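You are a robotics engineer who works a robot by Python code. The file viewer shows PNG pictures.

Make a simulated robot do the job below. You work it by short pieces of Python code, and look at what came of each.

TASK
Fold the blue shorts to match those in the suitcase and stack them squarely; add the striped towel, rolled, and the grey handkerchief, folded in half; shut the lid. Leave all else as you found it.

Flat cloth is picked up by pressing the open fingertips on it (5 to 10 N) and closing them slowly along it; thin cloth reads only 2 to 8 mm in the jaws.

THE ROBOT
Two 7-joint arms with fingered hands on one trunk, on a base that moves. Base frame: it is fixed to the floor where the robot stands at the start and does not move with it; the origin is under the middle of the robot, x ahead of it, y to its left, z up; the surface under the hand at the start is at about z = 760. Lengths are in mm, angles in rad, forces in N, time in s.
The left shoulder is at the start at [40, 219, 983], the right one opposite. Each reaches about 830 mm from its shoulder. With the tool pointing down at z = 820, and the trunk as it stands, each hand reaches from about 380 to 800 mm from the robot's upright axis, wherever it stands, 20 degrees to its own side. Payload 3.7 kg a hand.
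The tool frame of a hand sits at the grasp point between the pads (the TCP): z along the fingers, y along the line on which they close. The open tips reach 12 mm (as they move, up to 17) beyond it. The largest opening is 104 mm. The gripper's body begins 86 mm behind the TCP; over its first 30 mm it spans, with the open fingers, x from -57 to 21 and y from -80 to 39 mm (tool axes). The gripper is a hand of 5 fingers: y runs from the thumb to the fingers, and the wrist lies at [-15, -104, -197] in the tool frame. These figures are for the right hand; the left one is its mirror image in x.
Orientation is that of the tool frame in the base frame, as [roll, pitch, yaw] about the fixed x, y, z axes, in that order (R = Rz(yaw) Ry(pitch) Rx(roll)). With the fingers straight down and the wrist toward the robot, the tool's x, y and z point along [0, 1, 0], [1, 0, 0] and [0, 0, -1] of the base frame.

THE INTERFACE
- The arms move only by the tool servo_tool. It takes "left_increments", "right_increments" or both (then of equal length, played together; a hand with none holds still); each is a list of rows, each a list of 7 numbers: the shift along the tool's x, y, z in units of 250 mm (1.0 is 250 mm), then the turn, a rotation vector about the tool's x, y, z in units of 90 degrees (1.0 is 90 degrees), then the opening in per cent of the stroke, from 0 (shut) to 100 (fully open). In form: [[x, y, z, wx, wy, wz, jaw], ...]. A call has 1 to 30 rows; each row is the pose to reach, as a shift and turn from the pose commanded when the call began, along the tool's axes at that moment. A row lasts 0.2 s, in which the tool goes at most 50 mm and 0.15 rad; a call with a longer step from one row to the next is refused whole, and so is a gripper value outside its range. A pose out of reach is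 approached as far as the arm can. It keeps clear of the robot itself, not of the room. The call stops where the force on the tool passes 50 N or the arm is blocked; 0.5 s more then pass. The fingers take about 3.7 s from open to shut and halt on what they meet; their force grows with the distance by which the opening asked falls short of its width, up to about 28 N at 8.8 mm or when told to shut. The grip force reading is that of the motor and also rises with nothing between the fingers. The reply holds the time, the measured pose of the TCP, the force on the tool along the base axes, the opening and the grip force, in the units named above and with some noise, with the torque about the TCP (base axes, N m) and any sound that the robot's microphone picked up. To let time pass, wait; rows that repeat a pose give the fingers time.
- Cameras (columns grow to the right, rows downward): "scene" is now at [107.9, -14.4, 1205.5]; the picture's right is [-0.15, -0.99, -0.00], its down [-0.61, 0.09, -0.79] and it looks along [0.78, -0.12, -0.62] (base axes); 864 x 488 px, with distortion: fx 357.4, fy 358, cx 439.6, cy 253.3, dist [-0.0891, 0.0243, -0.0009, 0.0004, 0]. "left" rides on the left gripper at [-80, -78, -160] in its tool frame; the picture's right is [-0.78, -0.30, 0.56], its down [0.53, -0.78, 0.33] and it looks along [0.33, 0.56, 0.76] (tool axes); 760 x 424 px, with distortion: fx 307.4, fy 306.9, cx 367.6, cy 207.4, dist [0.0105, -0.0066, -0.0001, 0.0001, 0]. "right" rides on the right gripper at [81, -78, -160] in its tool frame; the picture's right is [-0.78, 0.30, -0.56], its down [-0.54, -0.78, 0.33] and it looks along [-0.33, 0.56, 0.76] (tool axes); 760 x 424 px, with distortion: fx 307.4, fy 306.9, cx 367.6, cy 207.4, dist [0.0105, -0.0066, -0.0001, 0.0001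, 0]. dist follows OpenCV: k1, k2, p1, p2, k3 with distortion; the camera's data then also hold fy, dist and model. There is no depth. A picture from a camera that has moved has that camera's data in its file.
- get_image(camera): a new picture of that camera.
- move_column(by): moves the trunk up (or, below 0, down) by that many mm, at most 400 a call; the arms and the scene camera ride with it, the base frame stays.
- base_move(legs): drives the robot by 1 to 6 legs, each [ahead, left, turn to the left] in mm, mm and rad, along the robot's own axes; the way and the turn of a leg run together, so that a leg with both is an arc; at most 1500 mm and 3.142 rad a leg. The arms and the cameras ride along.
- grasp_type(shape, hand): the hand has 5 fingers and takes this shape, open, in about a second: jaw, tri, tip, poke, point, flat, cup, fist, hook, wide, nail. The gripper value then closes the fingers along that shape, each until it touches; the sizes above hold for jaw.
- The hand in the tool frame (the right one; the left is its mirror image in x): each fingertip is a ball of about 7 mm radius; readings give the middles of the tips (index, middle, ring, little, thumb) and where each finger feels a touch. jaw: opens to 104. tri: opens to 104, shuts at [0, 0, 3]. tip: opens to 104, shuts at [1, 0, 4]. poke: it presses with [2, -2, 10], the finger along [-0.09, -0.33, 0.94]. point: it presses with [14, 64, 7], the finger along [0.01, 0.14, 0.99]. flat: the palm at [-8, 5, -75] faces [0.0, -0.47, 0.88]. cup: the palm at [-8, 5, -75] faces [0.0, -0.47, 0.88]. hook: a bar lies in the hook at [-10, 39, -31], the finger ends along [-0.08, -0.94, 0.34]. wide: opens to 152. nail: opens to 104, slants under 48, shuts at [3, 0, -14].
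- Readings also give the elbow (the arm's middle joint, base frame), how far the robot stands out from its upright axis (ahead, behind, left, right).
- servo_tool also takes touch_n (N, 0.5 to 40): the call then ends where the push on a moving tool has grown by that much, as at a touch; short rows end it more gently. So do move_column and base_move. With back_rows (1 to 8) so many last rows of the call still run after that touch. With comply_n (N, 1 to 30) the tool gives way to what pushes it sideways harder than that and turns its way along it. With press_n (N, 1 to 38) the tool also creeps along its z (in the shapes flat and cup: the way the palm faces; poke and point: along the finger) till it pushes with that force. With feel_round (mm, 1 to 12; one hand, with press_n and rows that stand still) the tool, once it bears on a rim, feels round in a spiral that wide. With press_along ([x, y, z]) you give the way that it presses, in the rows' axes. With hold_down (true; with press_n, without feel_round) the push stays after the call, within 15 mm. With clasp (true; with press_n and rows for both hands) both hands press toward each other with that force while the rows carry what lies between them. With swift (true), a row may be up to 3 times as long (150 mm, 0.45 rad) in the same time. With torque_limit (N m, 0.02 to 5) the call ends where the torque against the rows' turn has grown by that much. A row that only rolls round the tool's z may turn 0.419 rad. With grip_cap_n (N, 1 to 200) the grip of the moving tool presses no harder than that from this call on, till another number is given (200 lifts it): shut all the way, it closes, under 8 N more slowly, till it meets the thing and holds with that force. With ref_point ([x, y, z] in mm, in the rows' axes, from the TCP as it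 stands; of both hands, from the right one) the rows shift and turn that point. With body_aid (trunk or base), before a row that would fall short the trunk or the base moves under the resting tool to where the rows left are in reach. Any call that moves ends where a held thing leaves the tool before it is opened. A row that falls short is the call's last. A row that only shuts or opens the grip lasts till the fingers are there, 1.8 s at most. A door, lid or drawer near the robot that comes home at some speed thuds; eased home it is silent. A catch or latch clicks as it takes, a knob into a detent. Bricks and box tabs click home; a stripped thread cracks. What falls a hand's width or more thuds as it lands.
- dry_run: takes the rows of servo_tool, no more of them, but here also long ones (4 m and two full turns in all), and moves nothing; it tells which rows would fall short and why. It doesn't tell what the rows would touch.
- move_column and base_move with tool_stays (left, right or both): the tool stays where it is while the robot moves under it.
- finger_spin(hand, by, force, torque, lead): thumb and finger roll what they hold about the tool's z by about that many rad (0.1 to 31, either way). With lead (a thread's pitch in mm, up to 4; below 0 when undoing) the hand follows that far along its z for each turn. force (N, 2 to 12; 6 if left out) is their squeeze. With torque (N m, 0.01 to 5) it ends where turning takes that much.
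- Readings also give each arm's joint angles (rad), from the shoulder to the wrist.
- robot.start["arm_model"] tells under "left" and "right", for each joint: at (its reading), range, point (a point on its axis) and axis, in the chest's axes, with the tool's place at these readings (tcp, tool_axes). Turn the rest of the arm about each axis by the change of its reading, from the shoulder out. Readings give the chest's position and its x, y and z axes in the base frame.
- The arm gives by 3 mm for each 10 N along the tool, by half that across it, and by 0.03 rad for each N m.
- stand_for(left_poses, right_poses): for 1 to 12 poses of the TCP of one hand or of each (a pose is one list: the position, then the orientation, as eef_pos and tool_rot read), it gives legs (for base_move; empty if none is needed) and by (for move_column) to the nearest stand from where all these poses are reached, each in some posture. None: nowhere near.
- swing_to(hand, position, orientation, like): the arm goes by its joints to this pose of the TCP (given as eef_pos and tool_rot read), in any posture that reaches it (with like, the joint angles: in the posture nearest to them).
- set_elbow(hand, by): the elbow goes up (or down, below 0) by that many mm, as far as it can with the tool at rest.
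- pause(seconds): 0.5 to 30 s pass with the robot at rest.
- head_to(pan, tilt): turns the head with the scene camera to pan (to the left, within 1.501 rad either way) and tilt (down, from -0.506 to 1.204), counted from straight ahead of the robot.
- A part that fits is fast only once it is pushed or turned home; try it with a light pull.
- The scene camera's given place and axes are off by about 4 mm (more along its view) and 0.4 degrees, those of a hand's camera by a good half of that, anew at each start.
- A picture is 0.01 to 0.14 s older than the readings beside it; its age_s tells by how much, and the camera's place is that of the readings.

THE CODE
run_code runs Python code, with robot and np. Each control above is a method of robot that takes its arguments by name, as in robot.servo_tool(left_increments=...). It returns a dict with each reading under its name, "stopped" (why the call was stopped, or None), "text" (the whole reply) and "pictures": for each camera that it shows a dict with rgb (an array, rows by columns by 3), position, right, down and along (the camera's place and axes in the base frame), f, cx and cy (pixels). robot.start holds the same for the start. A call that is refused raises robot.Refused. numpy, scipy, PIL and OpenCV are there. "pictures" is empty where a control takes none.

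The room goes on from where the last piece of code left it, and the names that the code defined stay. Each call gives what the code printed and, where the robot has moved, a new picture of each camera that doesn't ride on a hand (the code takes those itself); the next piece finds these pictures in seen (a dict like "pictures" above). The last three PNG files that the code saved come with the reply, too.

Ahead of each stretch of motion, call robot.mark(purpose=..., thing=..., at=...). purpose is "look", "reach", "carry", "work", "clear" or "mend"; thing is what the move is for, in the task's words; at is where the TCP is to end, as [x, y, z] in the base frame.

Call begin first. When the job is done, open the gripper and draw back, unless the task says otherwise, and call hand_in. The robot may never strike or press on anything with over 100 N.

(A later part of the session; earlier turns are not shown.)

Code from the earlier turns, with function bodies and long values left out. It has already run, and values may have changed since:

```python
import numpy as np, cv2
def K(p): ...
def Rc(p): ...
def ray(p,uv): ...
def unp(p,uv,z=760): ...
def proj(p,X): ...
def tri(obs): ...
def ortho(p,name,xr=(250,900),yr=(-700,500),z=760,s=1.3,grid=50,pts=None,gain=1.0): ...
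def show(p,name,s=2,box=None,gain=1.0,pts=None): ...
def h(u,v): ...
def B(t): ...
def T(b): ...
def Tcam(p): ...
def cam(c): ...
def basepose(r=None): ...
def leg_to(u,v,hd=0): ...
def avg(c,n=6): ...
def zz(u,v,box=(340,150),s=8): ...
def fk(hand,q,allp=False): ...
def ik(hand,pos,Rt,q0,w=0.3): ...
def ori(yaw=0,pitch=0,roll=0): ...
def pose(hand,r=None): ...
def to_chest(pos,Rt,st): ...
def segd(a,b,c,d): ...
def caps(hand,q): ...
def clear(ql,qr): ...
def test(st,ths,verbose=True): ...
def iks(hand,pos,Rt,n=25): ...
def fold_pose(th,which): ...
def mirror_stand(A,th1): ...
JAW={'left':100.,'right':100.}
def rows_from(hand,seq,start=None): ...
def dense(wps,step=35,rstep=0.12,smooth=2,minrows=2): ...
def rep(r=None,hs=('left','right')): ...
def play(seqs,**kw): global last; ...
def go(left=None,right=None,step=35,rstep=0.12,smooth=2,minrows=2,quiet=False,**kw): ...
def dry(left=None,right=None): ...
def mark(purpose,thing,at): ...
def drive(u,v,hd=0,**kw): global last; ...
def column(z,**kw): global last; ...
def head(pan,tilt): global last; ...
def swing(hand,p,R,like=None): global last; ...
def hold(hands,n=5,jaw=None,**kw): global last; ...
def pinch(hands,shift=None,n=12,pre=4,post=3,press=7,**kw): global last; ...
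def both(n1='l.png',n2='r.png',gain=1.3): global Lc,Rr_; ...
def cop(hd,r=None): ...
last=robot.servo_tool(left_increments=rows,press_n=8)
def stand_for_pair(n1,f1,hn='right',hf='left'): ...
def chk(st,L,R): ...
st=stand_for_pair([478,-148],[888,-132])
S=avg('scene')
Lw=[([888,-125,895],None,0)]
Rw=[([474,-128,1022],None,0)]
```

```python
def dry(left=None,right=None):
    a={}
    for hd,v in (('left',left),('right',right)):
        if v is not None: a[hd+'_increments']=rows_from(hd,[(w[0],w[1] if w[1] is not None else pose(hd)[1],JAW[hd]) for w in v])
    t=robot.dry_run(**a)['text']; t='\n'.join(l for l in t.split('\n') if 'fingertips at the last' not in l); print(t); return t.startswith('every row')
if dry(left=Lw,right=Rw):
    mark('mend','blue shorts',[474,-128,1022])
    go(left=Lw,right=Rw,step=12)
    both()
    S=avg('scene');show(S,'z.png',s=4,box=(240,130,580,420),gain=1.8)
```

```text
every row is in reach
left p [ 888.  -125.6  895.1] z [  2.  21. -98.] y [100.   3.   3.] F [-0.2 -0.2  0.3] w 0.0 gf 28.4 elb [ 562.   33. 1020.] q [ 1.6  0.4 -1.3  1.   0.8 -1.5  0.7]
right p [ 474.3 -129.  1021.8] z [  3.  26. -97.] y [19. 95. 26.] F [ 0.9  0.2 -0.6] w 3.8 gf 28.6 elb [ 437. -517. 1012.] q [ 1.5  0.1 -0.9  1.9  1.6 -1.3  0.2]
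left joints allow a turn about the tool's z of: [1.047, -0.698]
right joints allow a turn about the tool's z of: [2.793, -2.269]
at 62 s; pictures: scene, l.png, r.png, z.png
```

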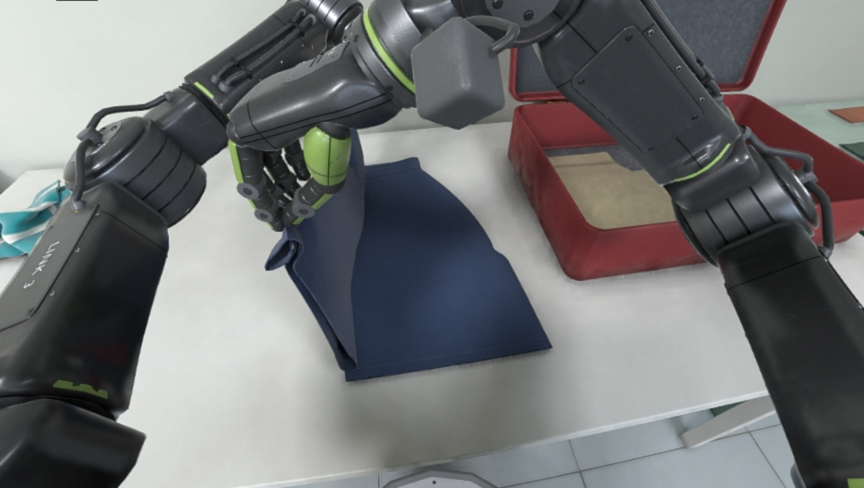

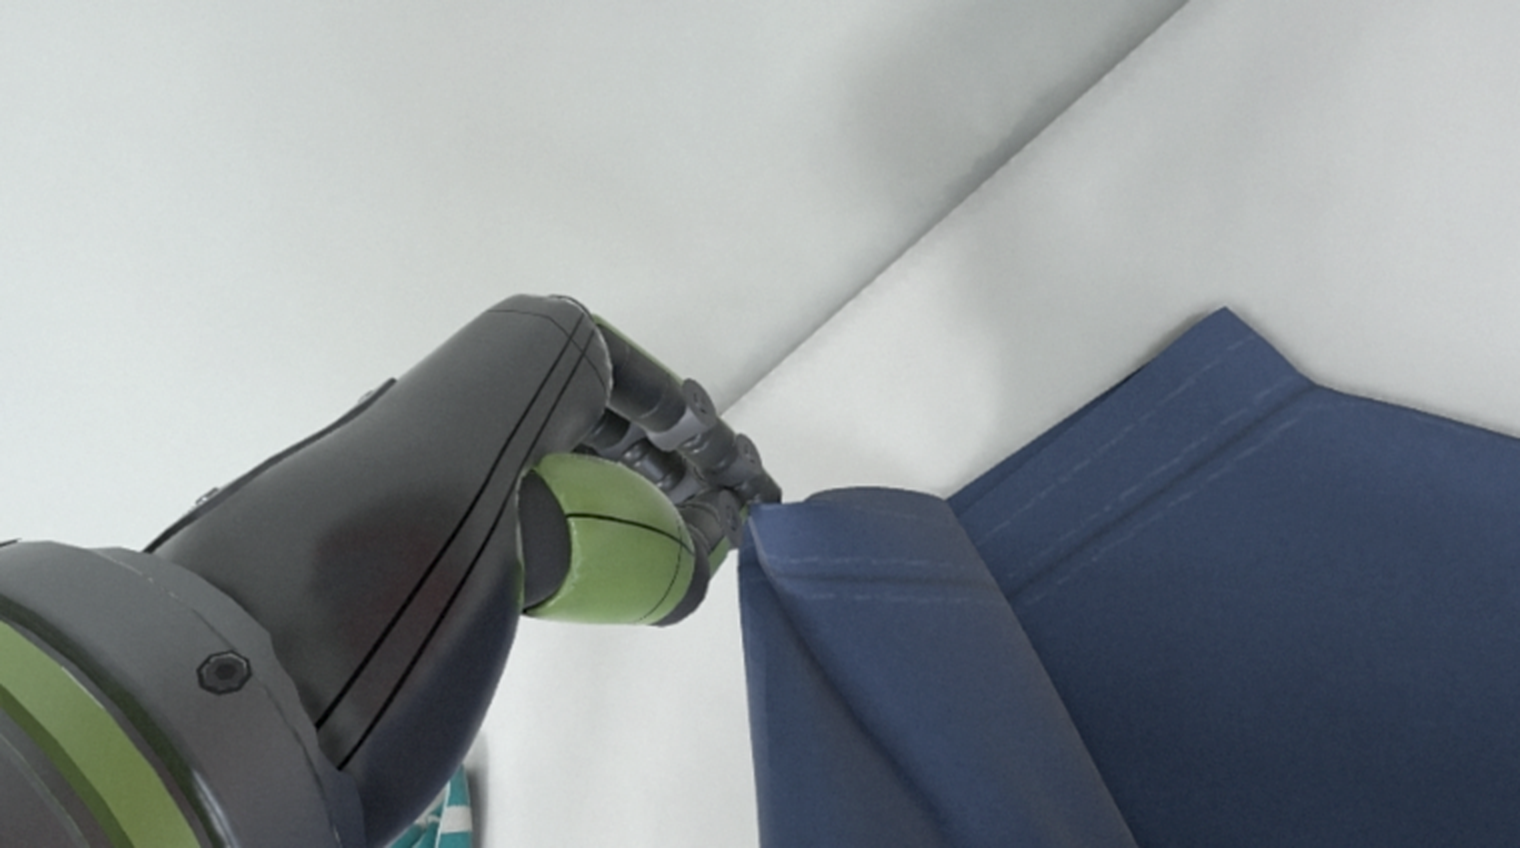

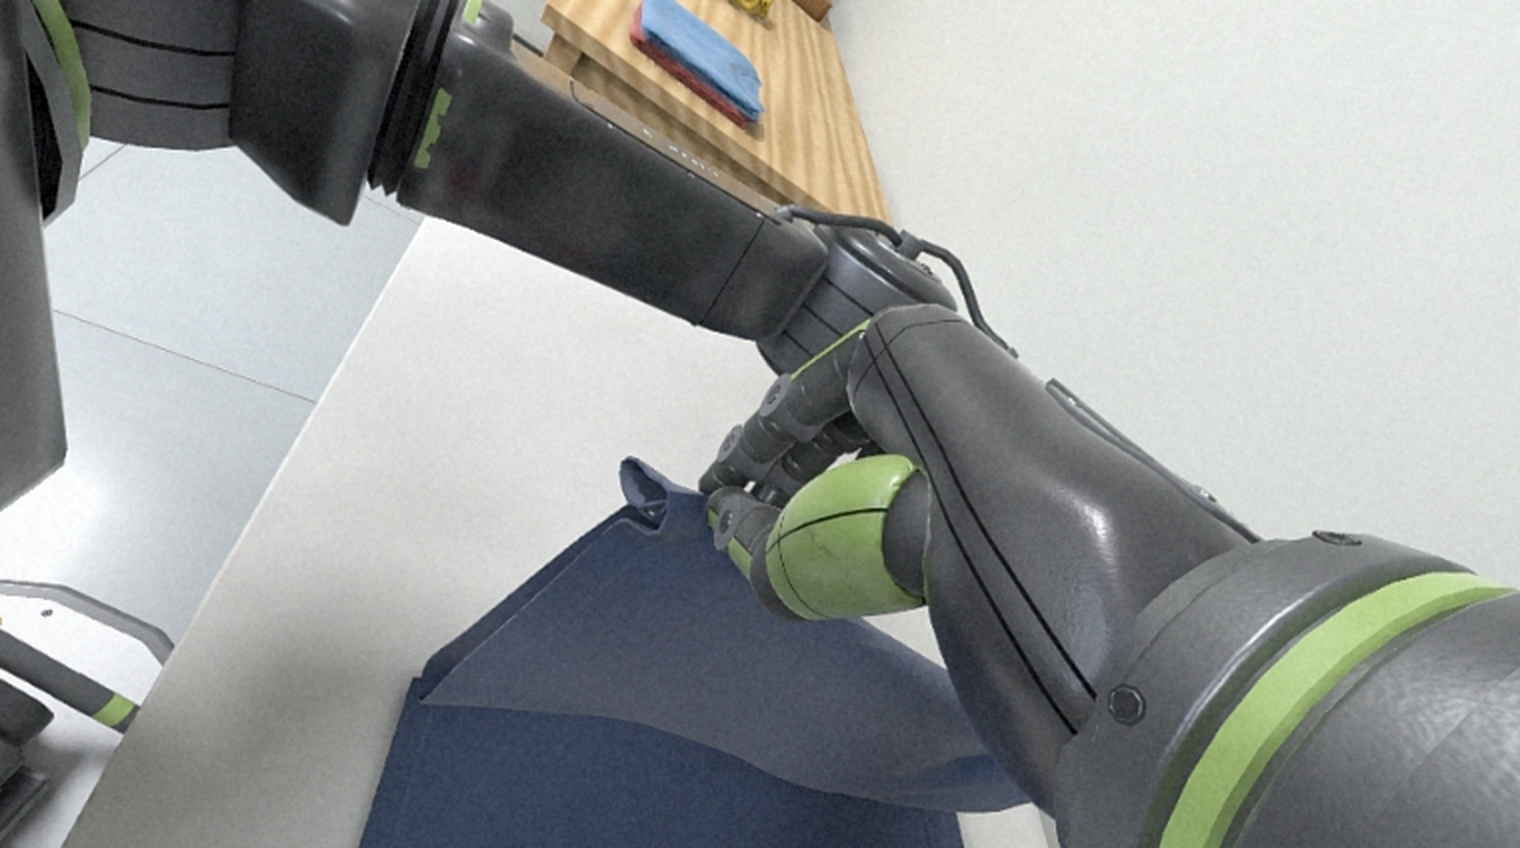

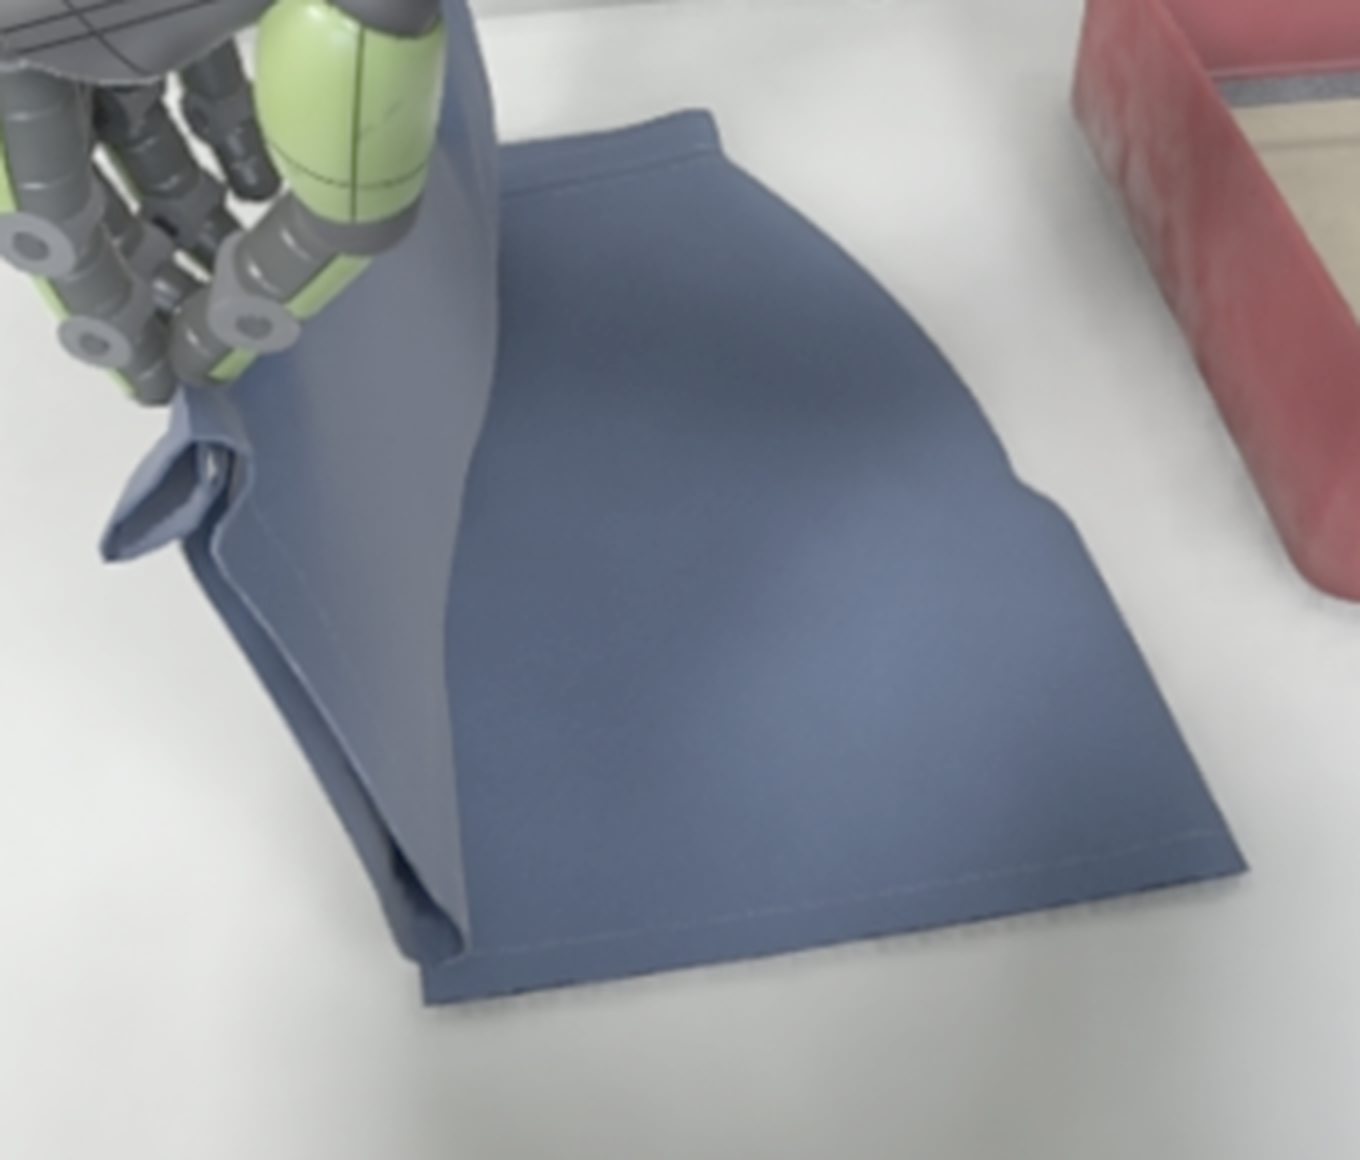

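```python
Lw=[([888,-135,878],ori(0,0,12),0),([888,-195,840],ori(0,0,16),0),([888,-250,798],ori(-2,0,20),0)]
Rw=[([470,-140,985],ori(78,0,17),0),([468,-228,880],ori(76,0,27),0),([468,-338,800],ori(74,0,38),0)]
if dry(left=Lw,right=Rw):
    mark('work','blue shorts',[468,-338,800])
    go(left=Lw,right=Rw,step=18,rstep=0.08)
    both()
    S=avg('scene');ortho(S,'o.png',xr=(380,980),yr=(-500,50),s=2,z=772,gain=1.8)
```

```text
left hand would fall short: row 3 (row 3: the arm is stretched; short by 12.0 mm and 0.017 rad; no clear posture reaches the last pose from here; it does with the base 100.0 mm ahead and 0.0 to the left; it does with the tool turned by [-0.175, -0.454, -0.175] rad about the base axes; with body_aid the robot looks for a place from which the rows are in reach)
at 62 s; pictures: scene
```

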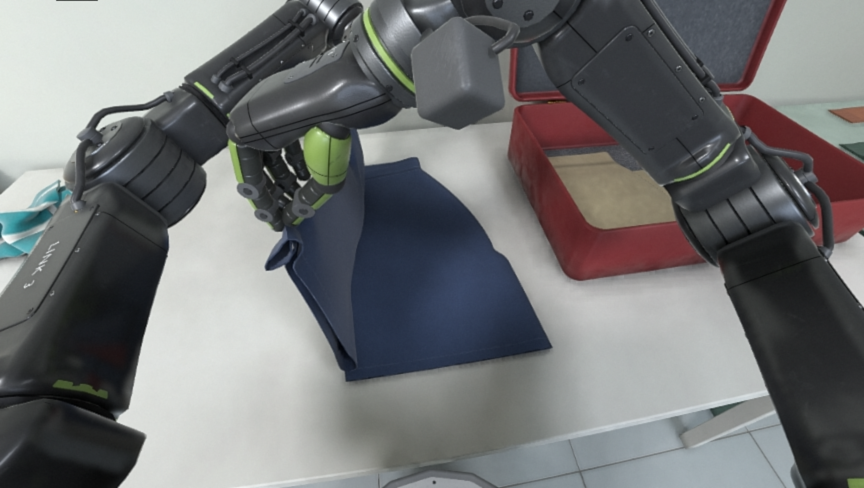

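```python
Lw=[([888,-135,878],ori(0,2,12),0),([888,-195,840],ori(-3,7,16),0),([888,-250,798],ori(-8,12,20),0)]
if dry(left=Lw,right=Rw):
    mark('work','blue shorts',[468,-338,800])
    go(left=Lw,right=Rw,step=18,rstep=0.08)
    both()
    S=avg('scene');ortho(S,'o.png',xr=(380,980),yr=(-500,50),s=2,z=772,gain=1.8)
```

```text
every row is in reach
left p [ 887.6 -249.3  797.6] z [ 21.  31. -93.] y [ 97. -20.  15.] F [-1.1  0.1  0.3] w 0.0 gf 28.1 elb [557. -50. 973.] q [ 1.4  0.1 -1.4  0.8  0.6 -1.2  0.8]
right p [ 467.8 -337.3  800.6] z [  0.  61. -79.] y [27. 76. 59.] F [0.9 0.2 0.1] w 3.5 gf 27.9 elb [ 198. -669.  825.] q [ 0.5  0.8 -0.6  2.   2.  -1.  -0.9]
left joints allow a turn about the tool's z of: [0.873, -0.524]
right joints allow a turn about the tool's z of: [2.967, -2.793]
at 68 s; pictures: scene, l.png, r.png, o.png
```

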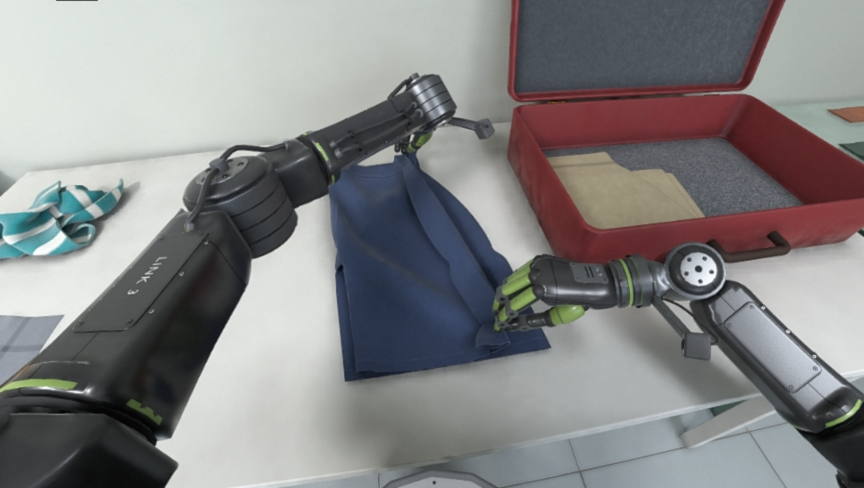

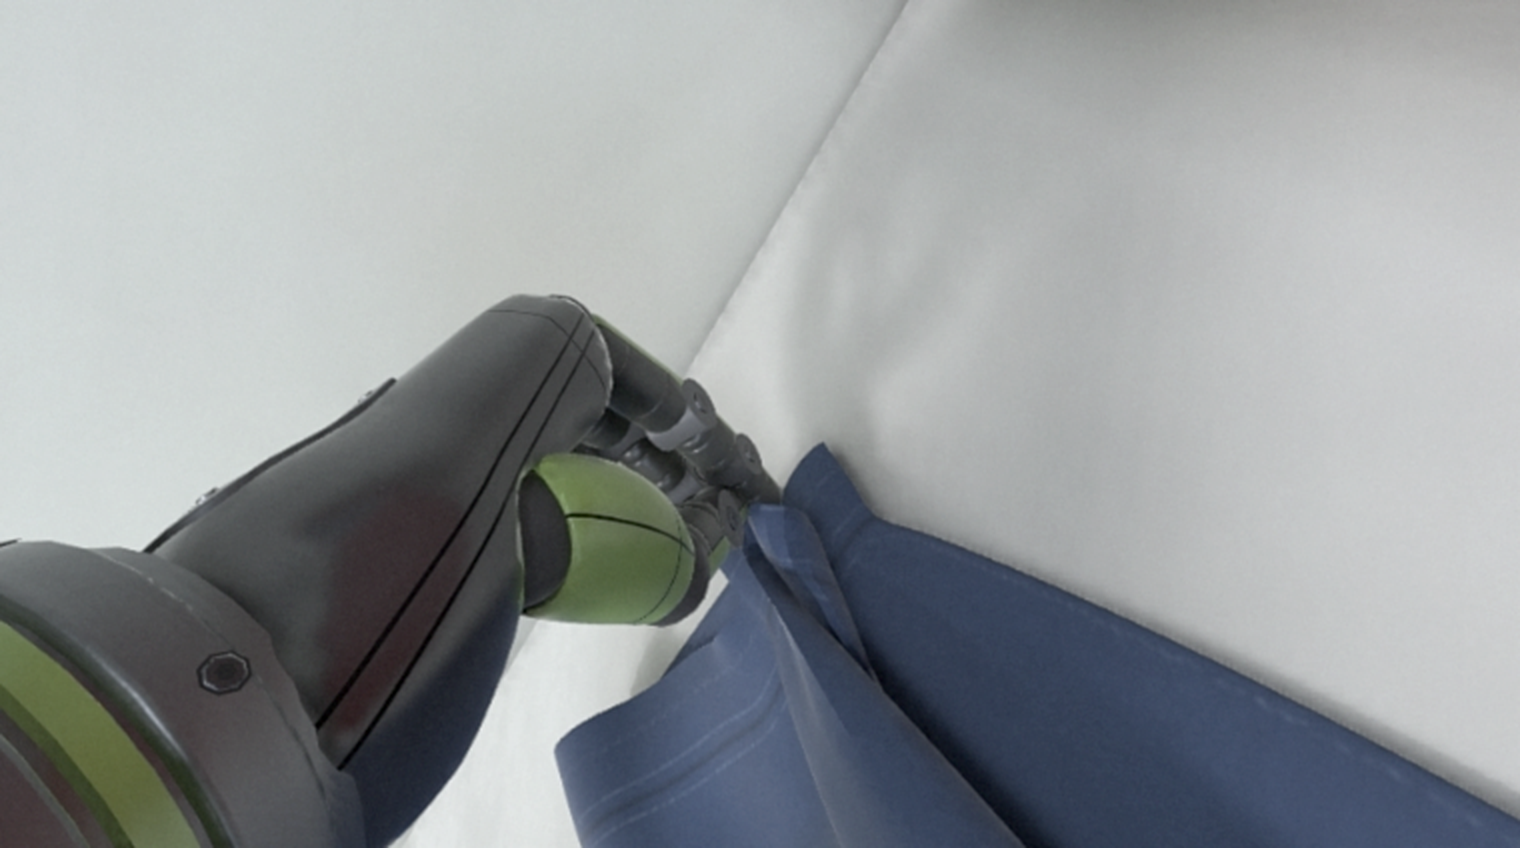

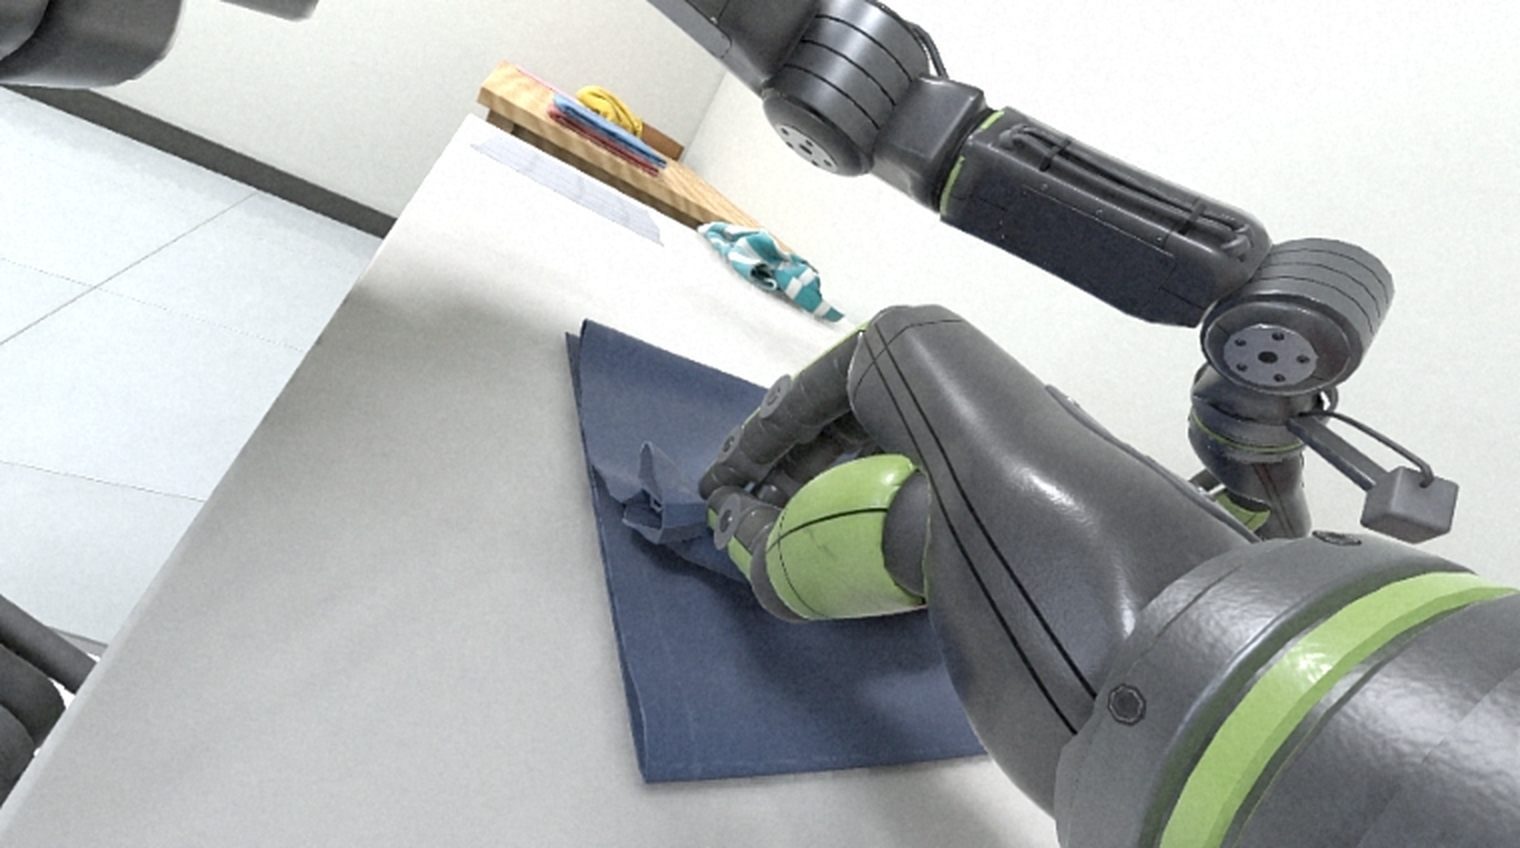

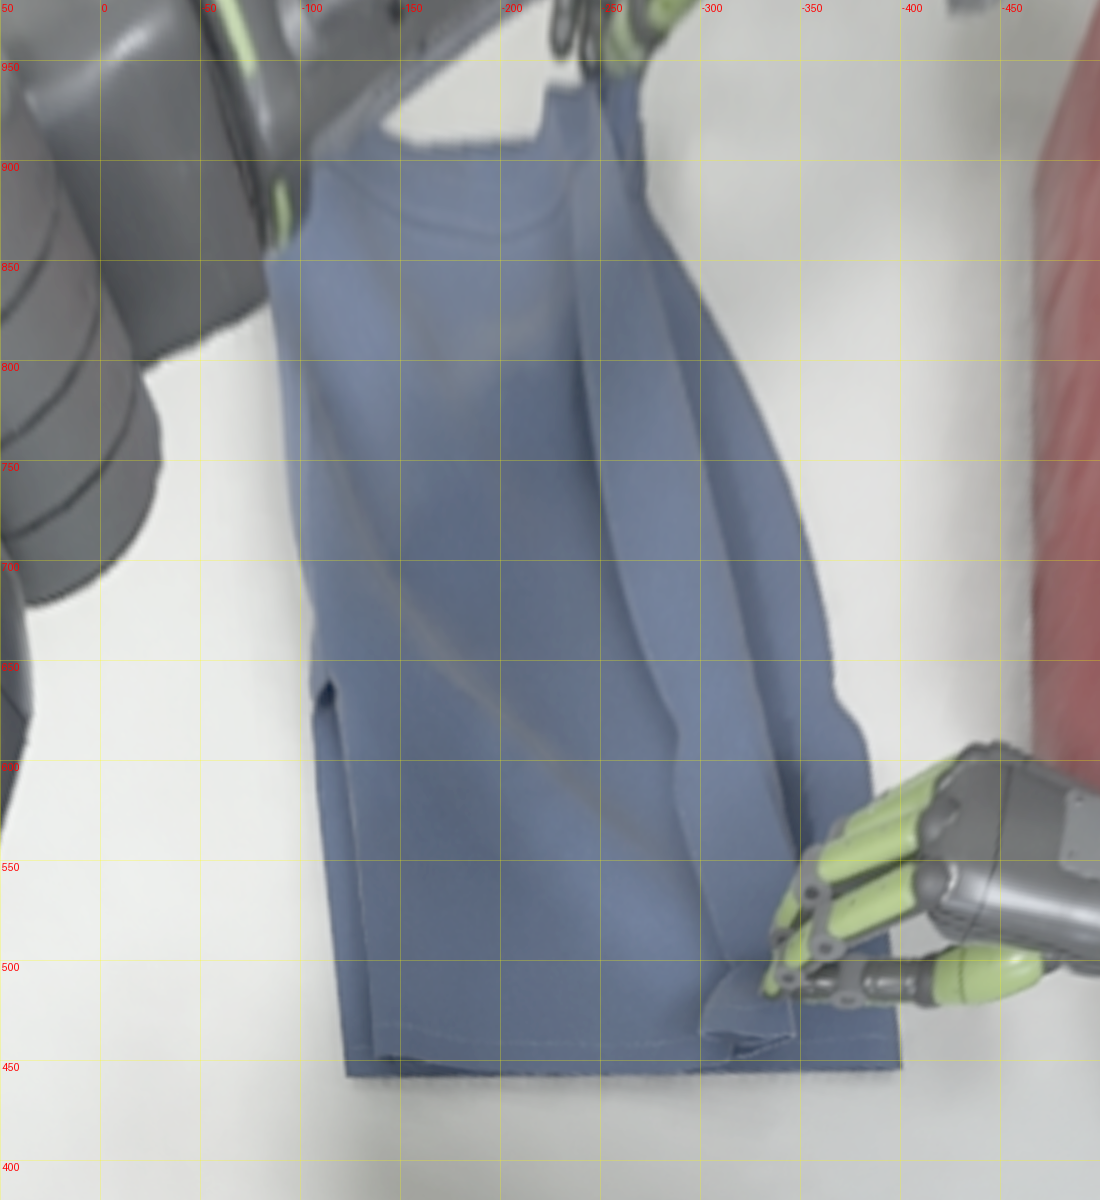

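```python
mark('clear','blue shorts',[465,-375,860])
go(left=[([888,-253,800],None,30)],right=[([468,-344,803],None,30)],minrows=6,smooth=0,quiet=True)
go(left=[([880,-262,830],None,45),([830,-200,880],ori(-8,5,5),70)],right=[([466,-370,830],None,45),([470,-375,890],ori(50,0,15),70)],step=22,rstep=.08)
both()
S=avg('scene');ortho(S,'o.png',xr=(380,980),yr=(-500,50),s=2,z=772,gain=1.8)
```

```text
left p [ 830.  -200.5  880. ] z [  9.   8. -99.] y [ 99. -15.   8.] F [-0.1  0.1  0.4] w 74.5 gf 0.0 elb [559.  55. 993.] q [ 1.5  0.5 -1.2  1.3  0.8 -1.4  0.9]
right p [ 470.6 -375.3  889.7] z [  0.  26. -97.] y [64. 74. 20.] F [-0.   0.3  0. ] w 71.8 gf 0.0 elb [ 240. -706.  921.] q [ 1.   0.9 -0.7  2.3  1.7 -1.2  0.1]
left joints allow a turn about the tool's z of: [1.396, -1.396]
right joints allow a turn about the tool's z of: [3.491, -3.316]
at 72 s; pictures: scene, l.png, r.png, o.png
```

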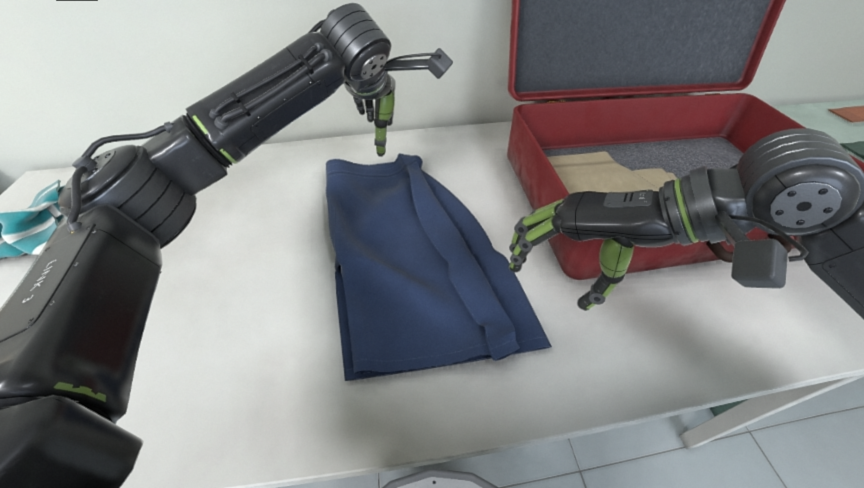

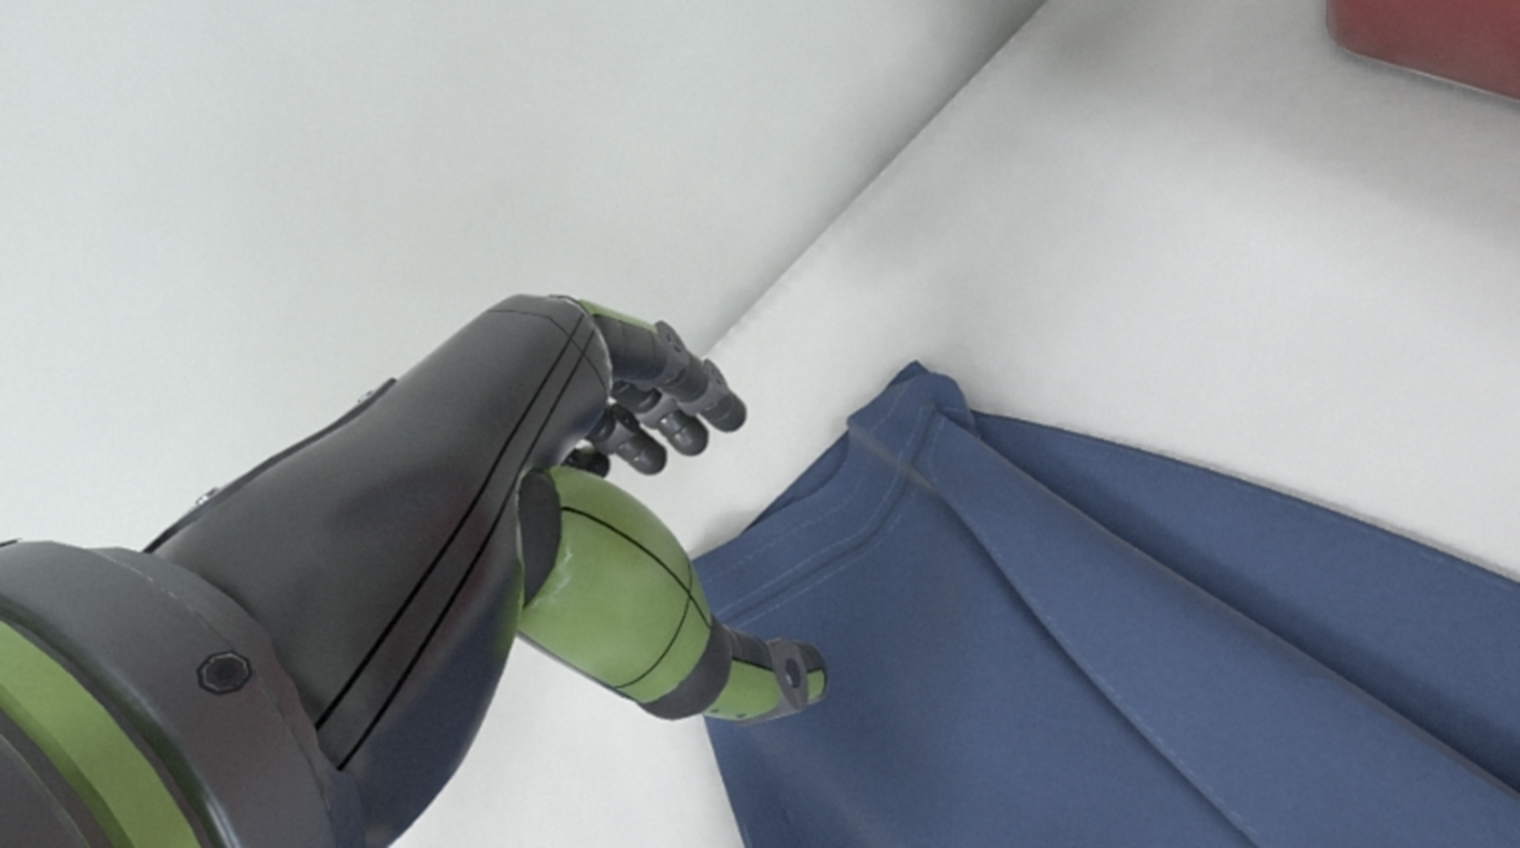

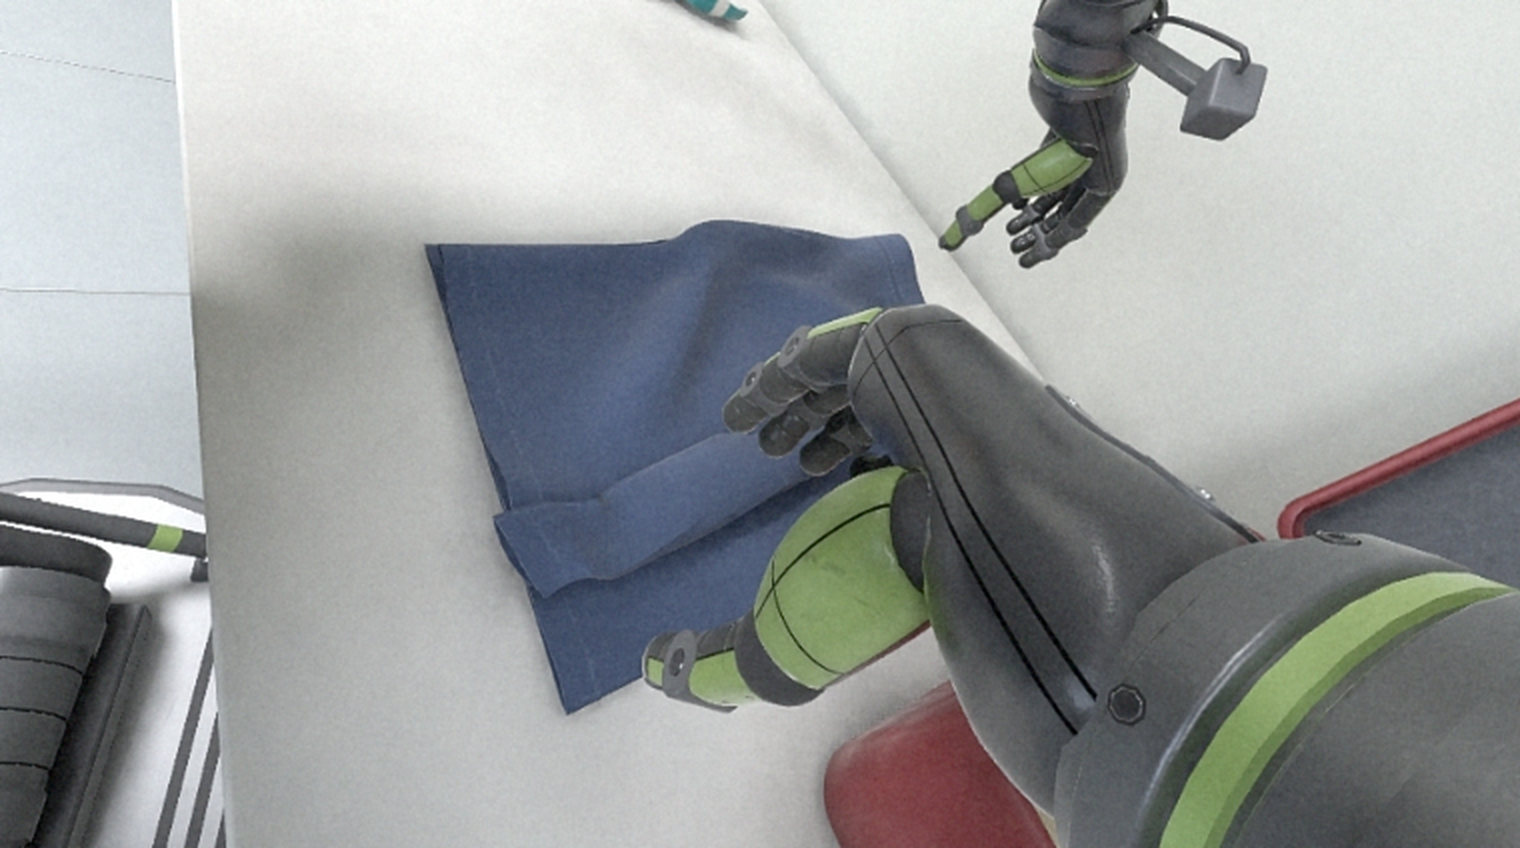

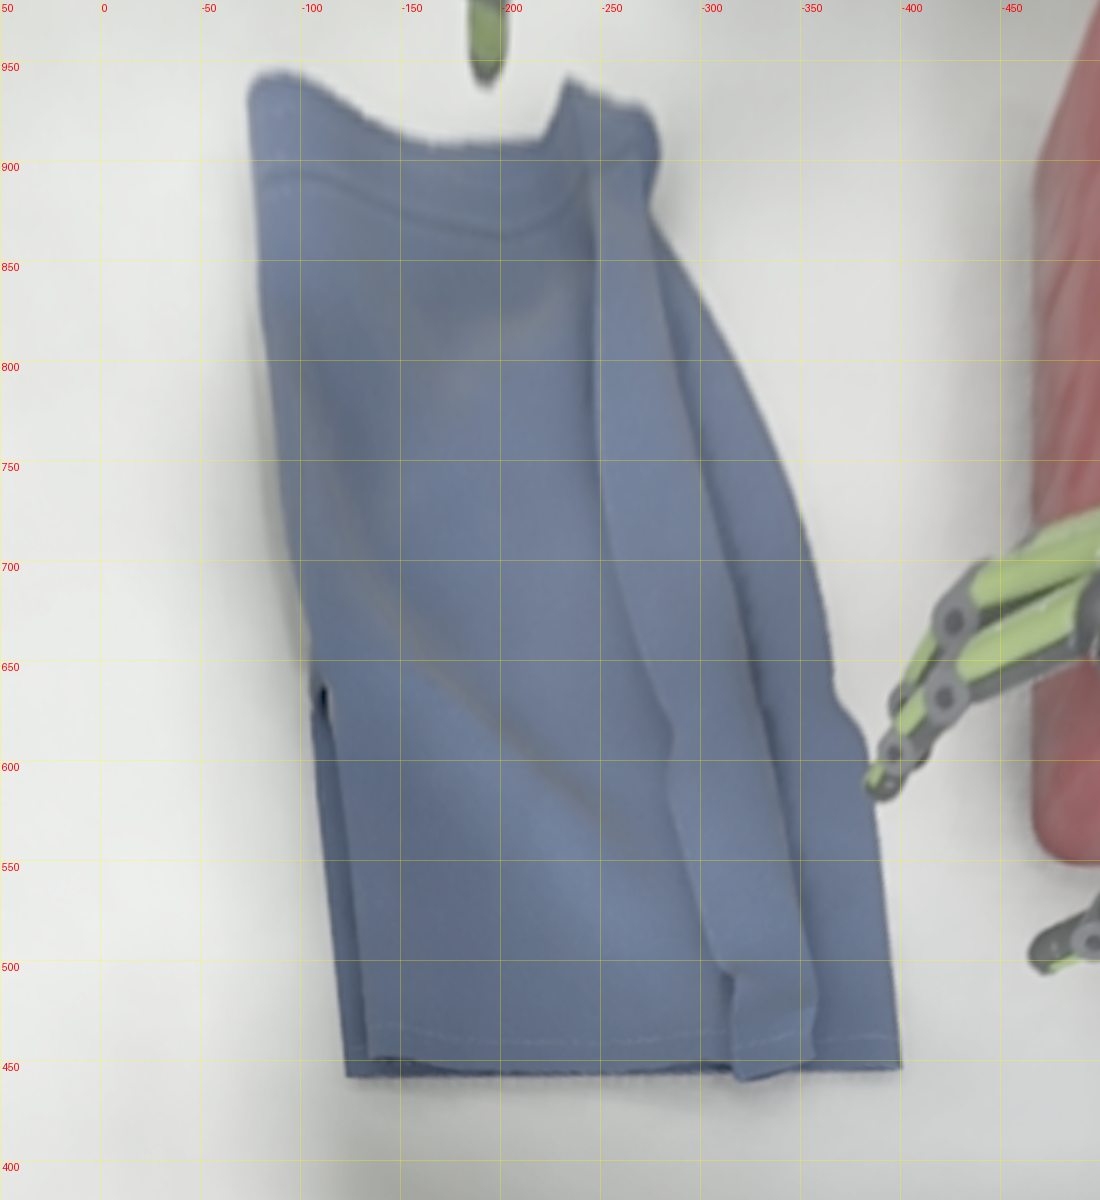

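```python
def stand(): 
    u,v,hd=basepose(); return (u,v,np.degrees(hd),last['chest position'][2])
RL=ori(-10,-1,0);RR=ori(30,-1,0)
Lw=[([768,-208,815],RL,70),([768,-212,779],RL,70),([768,-270,779],RL,70),([768,-352,781],RL,70),([768,-365,815],RL,70)]
Rw=[([535,-250,815],RR,70),([535,-254,782],RR,70),([535,-312,782],RR,70),([535,-392,784],RR,70),([530,-400,820],RR,70)]
chk(stand(),Lw,Rw);dry(left=Lw,right=Rw)
```

```text
err 0.0 0.0 clear 101 L [ 596.6  144.5 -194.8] R [ 382.1   44.3 -194.8] ql [ 1.3  0.6 -1.2  1.6  0.8 -1.5  1. ] qr [ 1.2  0.3 -1.1  2.1  0.9 -1.6  0.8]
err 0.0 0.0 clear 100 L [ 597.6  140.6 -230.8] R [ 383.1   40.4 -227.8] ql [ 1.3  0.6 -1.3  1.6  0.8 -1.4  1. ] qr [ 1.1  0.4 -1.2  2.1  0.8 -1.5  0.7]
err 0.0 0.0 clear 100 L [ 612.5   84.6 -230.8] R [ 398.   -15.6 -227.8] ql [ 1.3  0.4 -1.3  1.4  0.8 -1.4  1.1] qr [ 1.1  0.6 -1.1  2.2  0.9 -1.4  0.6]
err 0.0 0.0 clear 100 L [ 633.4    5.3 -228.8] R [ 418.4  -93.  -225.8] ql [ 1.4  0.1 -1.3  1.1  0.8 -1.4  1.1] qr [ 1.   0.8 -1.   2.2  1.1 -1.3  0.4]
err 0.0 0.0 clear 104 L [ 636.8   -7.3 -194.8] R [ 415.6 -102.  -189.8] ql [ 1.4  0.1 -1.3  1.1  0.8 -1.4  1.1] qr [ 1.1  0.8 -1.   2.2  1.2 -1.4  0.4]
every row is in reach
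at 72 s; pictures: scene
```

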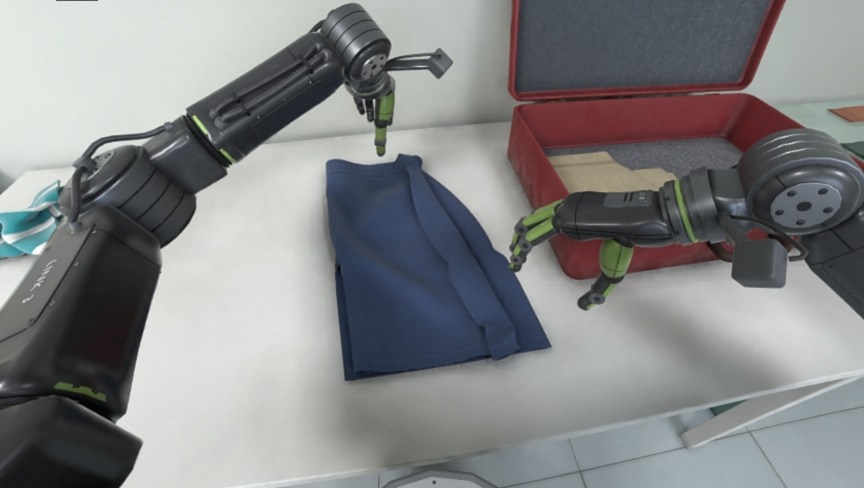

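```python
mark('work','blue shorts',[535,-312,782])
go(left=Lw[:2],right=Rw[:2],step=22,rstep=.1,quiet=True)
go(left=Lw[2:3],right=Rw[2:3],step=10)
both()
```

```text
left p [ 768.1 -270.5  778.3] z [  -2.    1. -100.] y [ 99. -17.  -2.] F [0.1 0.3 0.4] w 74.5 gf 0.0 elb [555.  28. 939.] q [ 1.3  0.4 -1.3  1.4  0.8 -1.4  1.1]
right p [ 534.3 -312.   781.7] z [  -1.   -1. -100.] y [87. 50. -1.] F [0.5 0.4 0.4] w 71.8 gf 0.0 elb [ 341. -633.  897.] q [ 1.1  0.6 -1.2  2.2  0.9 -1.4  0.7]
left joints allow a turn about the tool's z of: [1.745, -1.396]
right joints allow a turn about the tool's z of: [2.094, -2.443]
at 78 s; pictures: scene, l.png, r.png
```

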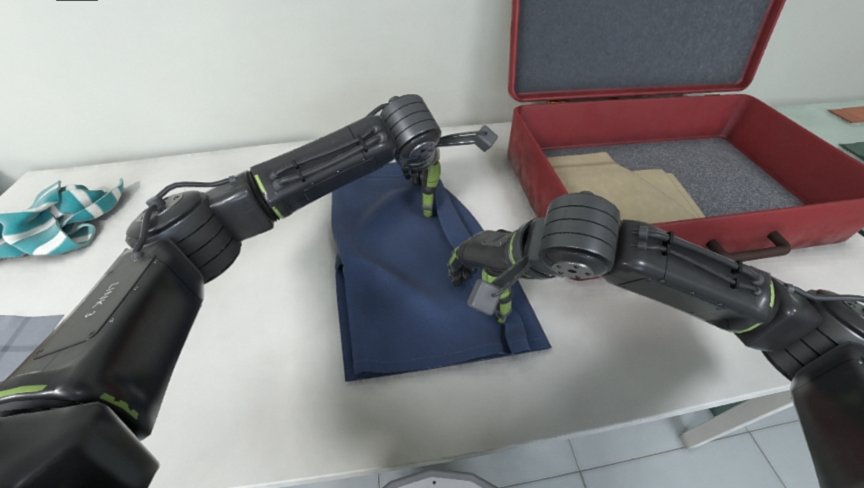

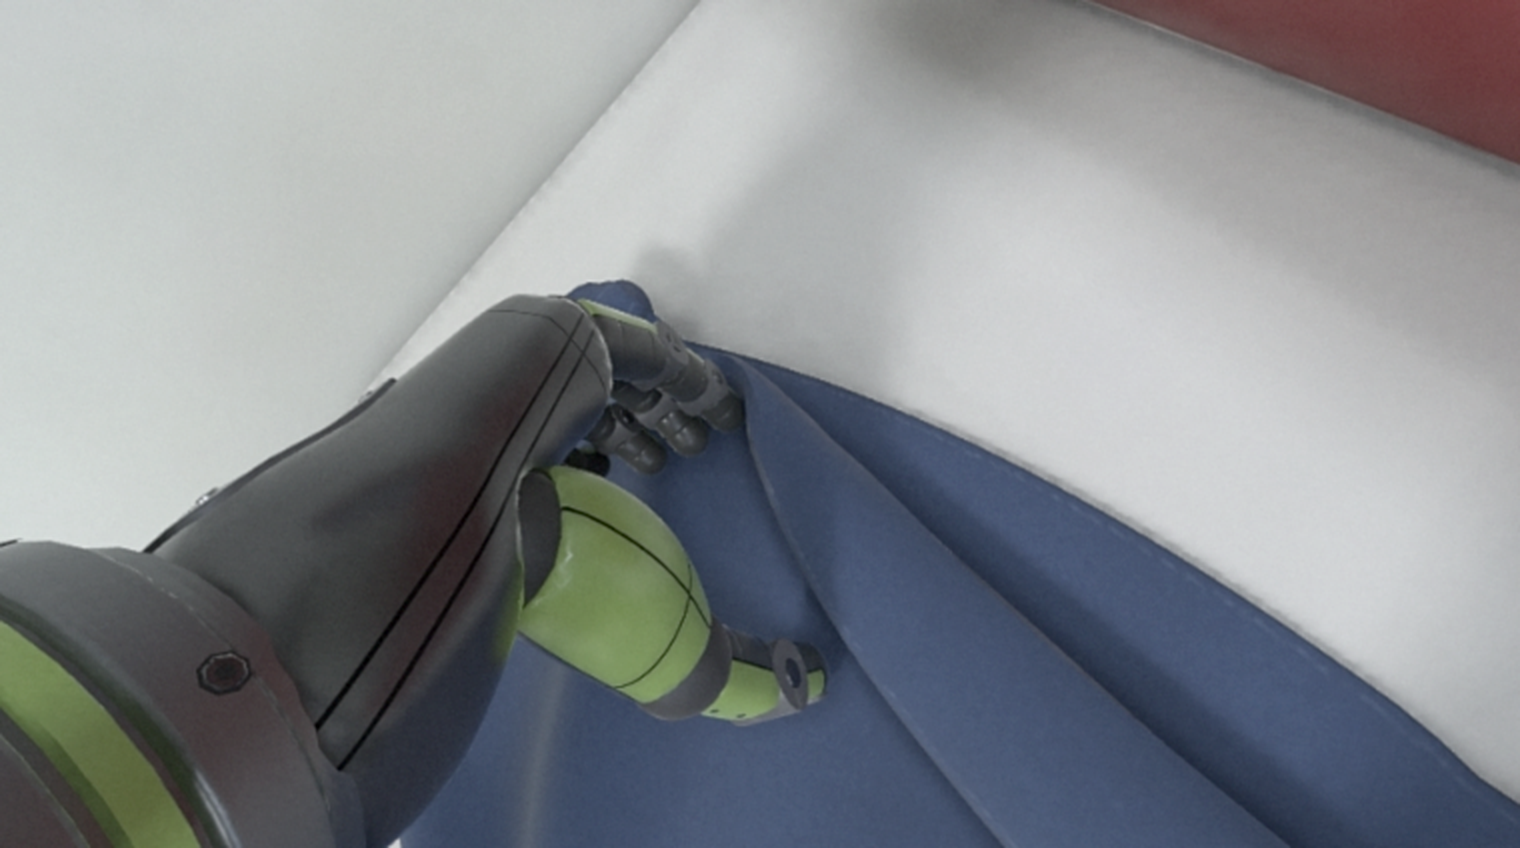

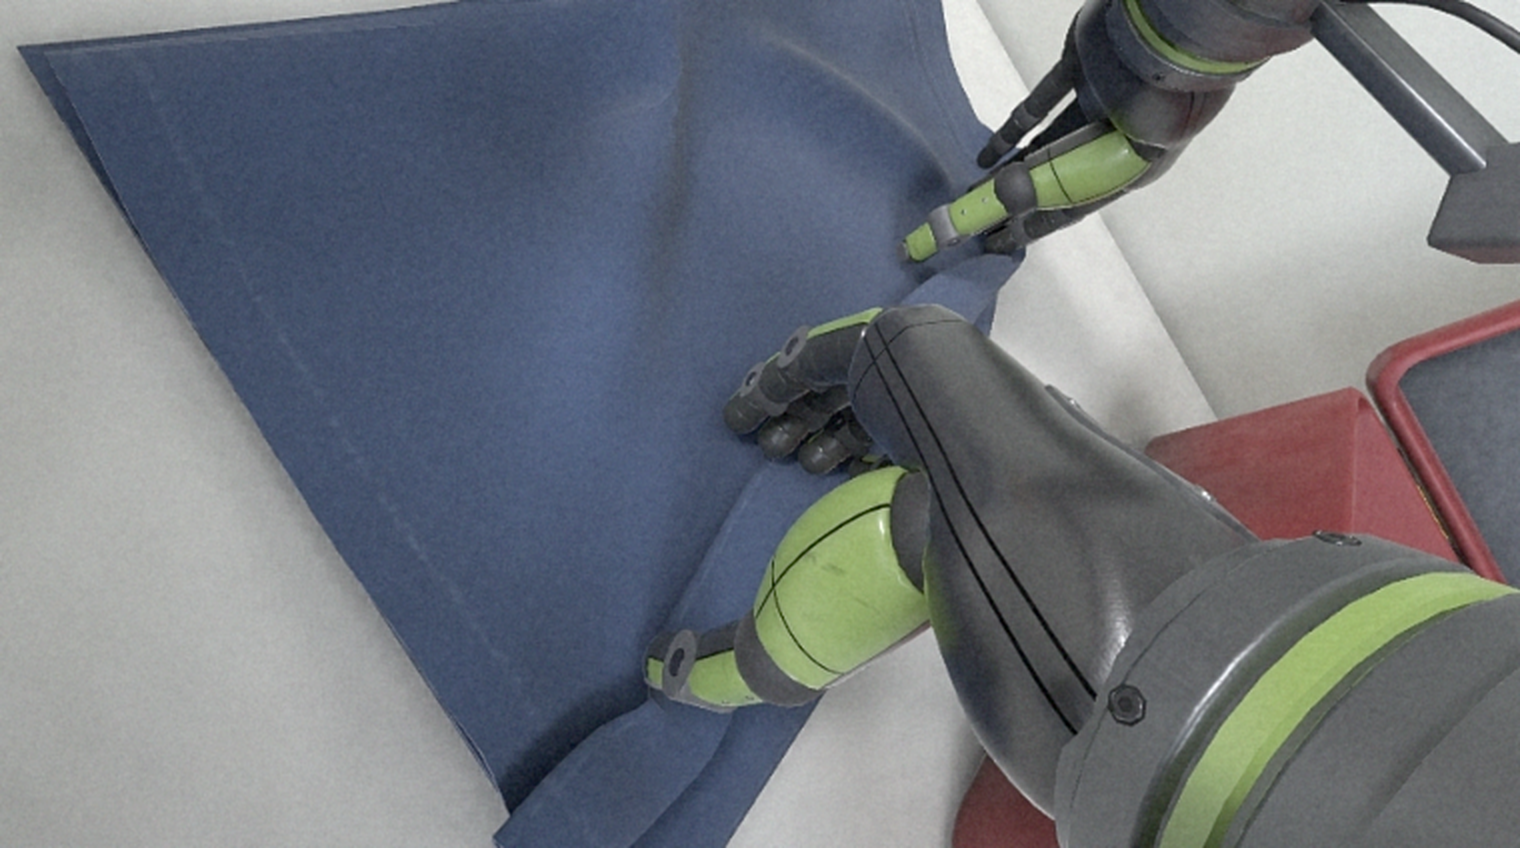

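```python
mark('work','blue shorts',[530,-400,820])
go(left=[([768,-352,779],RL,70),([768,-368,783],RL,70),([760,-360,840],RL,70)],right=[([535,-392,782],RR,70),([530,-405,786],RR,70),([520,-400,840],RR,70)],step=12)
both()
S=avg('scene');ortho(S,'o.png',xr=(380,980),yr=(-500,50),s=2,z=772,gain=1.8)
```

```text
left p [ 759.1 -360.2  840.1] z [  -2.    1. -100.] y [ 98. -18.  -2.] F [0.2 0.1 0.3] w 74.5 gf 0.1 elb [555. -60. 976.] q [ 1.4  0.1 -1.2  1.2  0.8 -1.5  1. ]
right p [ 520.4 -399.7  839.9] z [  -2.   -1. -100.] y [87. 50. -2.] F [ 0.2 -0.  -0.1] w 72.6 gf 0.0 elb [ 287. -689.  937.] q [ 1.2  0.8 -1.   2.2  1.2 -1.4  0.5]
left joints allow a turn about the tool's z of: [1.571, -0.873]
right joints allow a turn about the tool's z of: [2.618, -2.443]
at 82 s; pictures: scene, l.png, r.png, o.png
```

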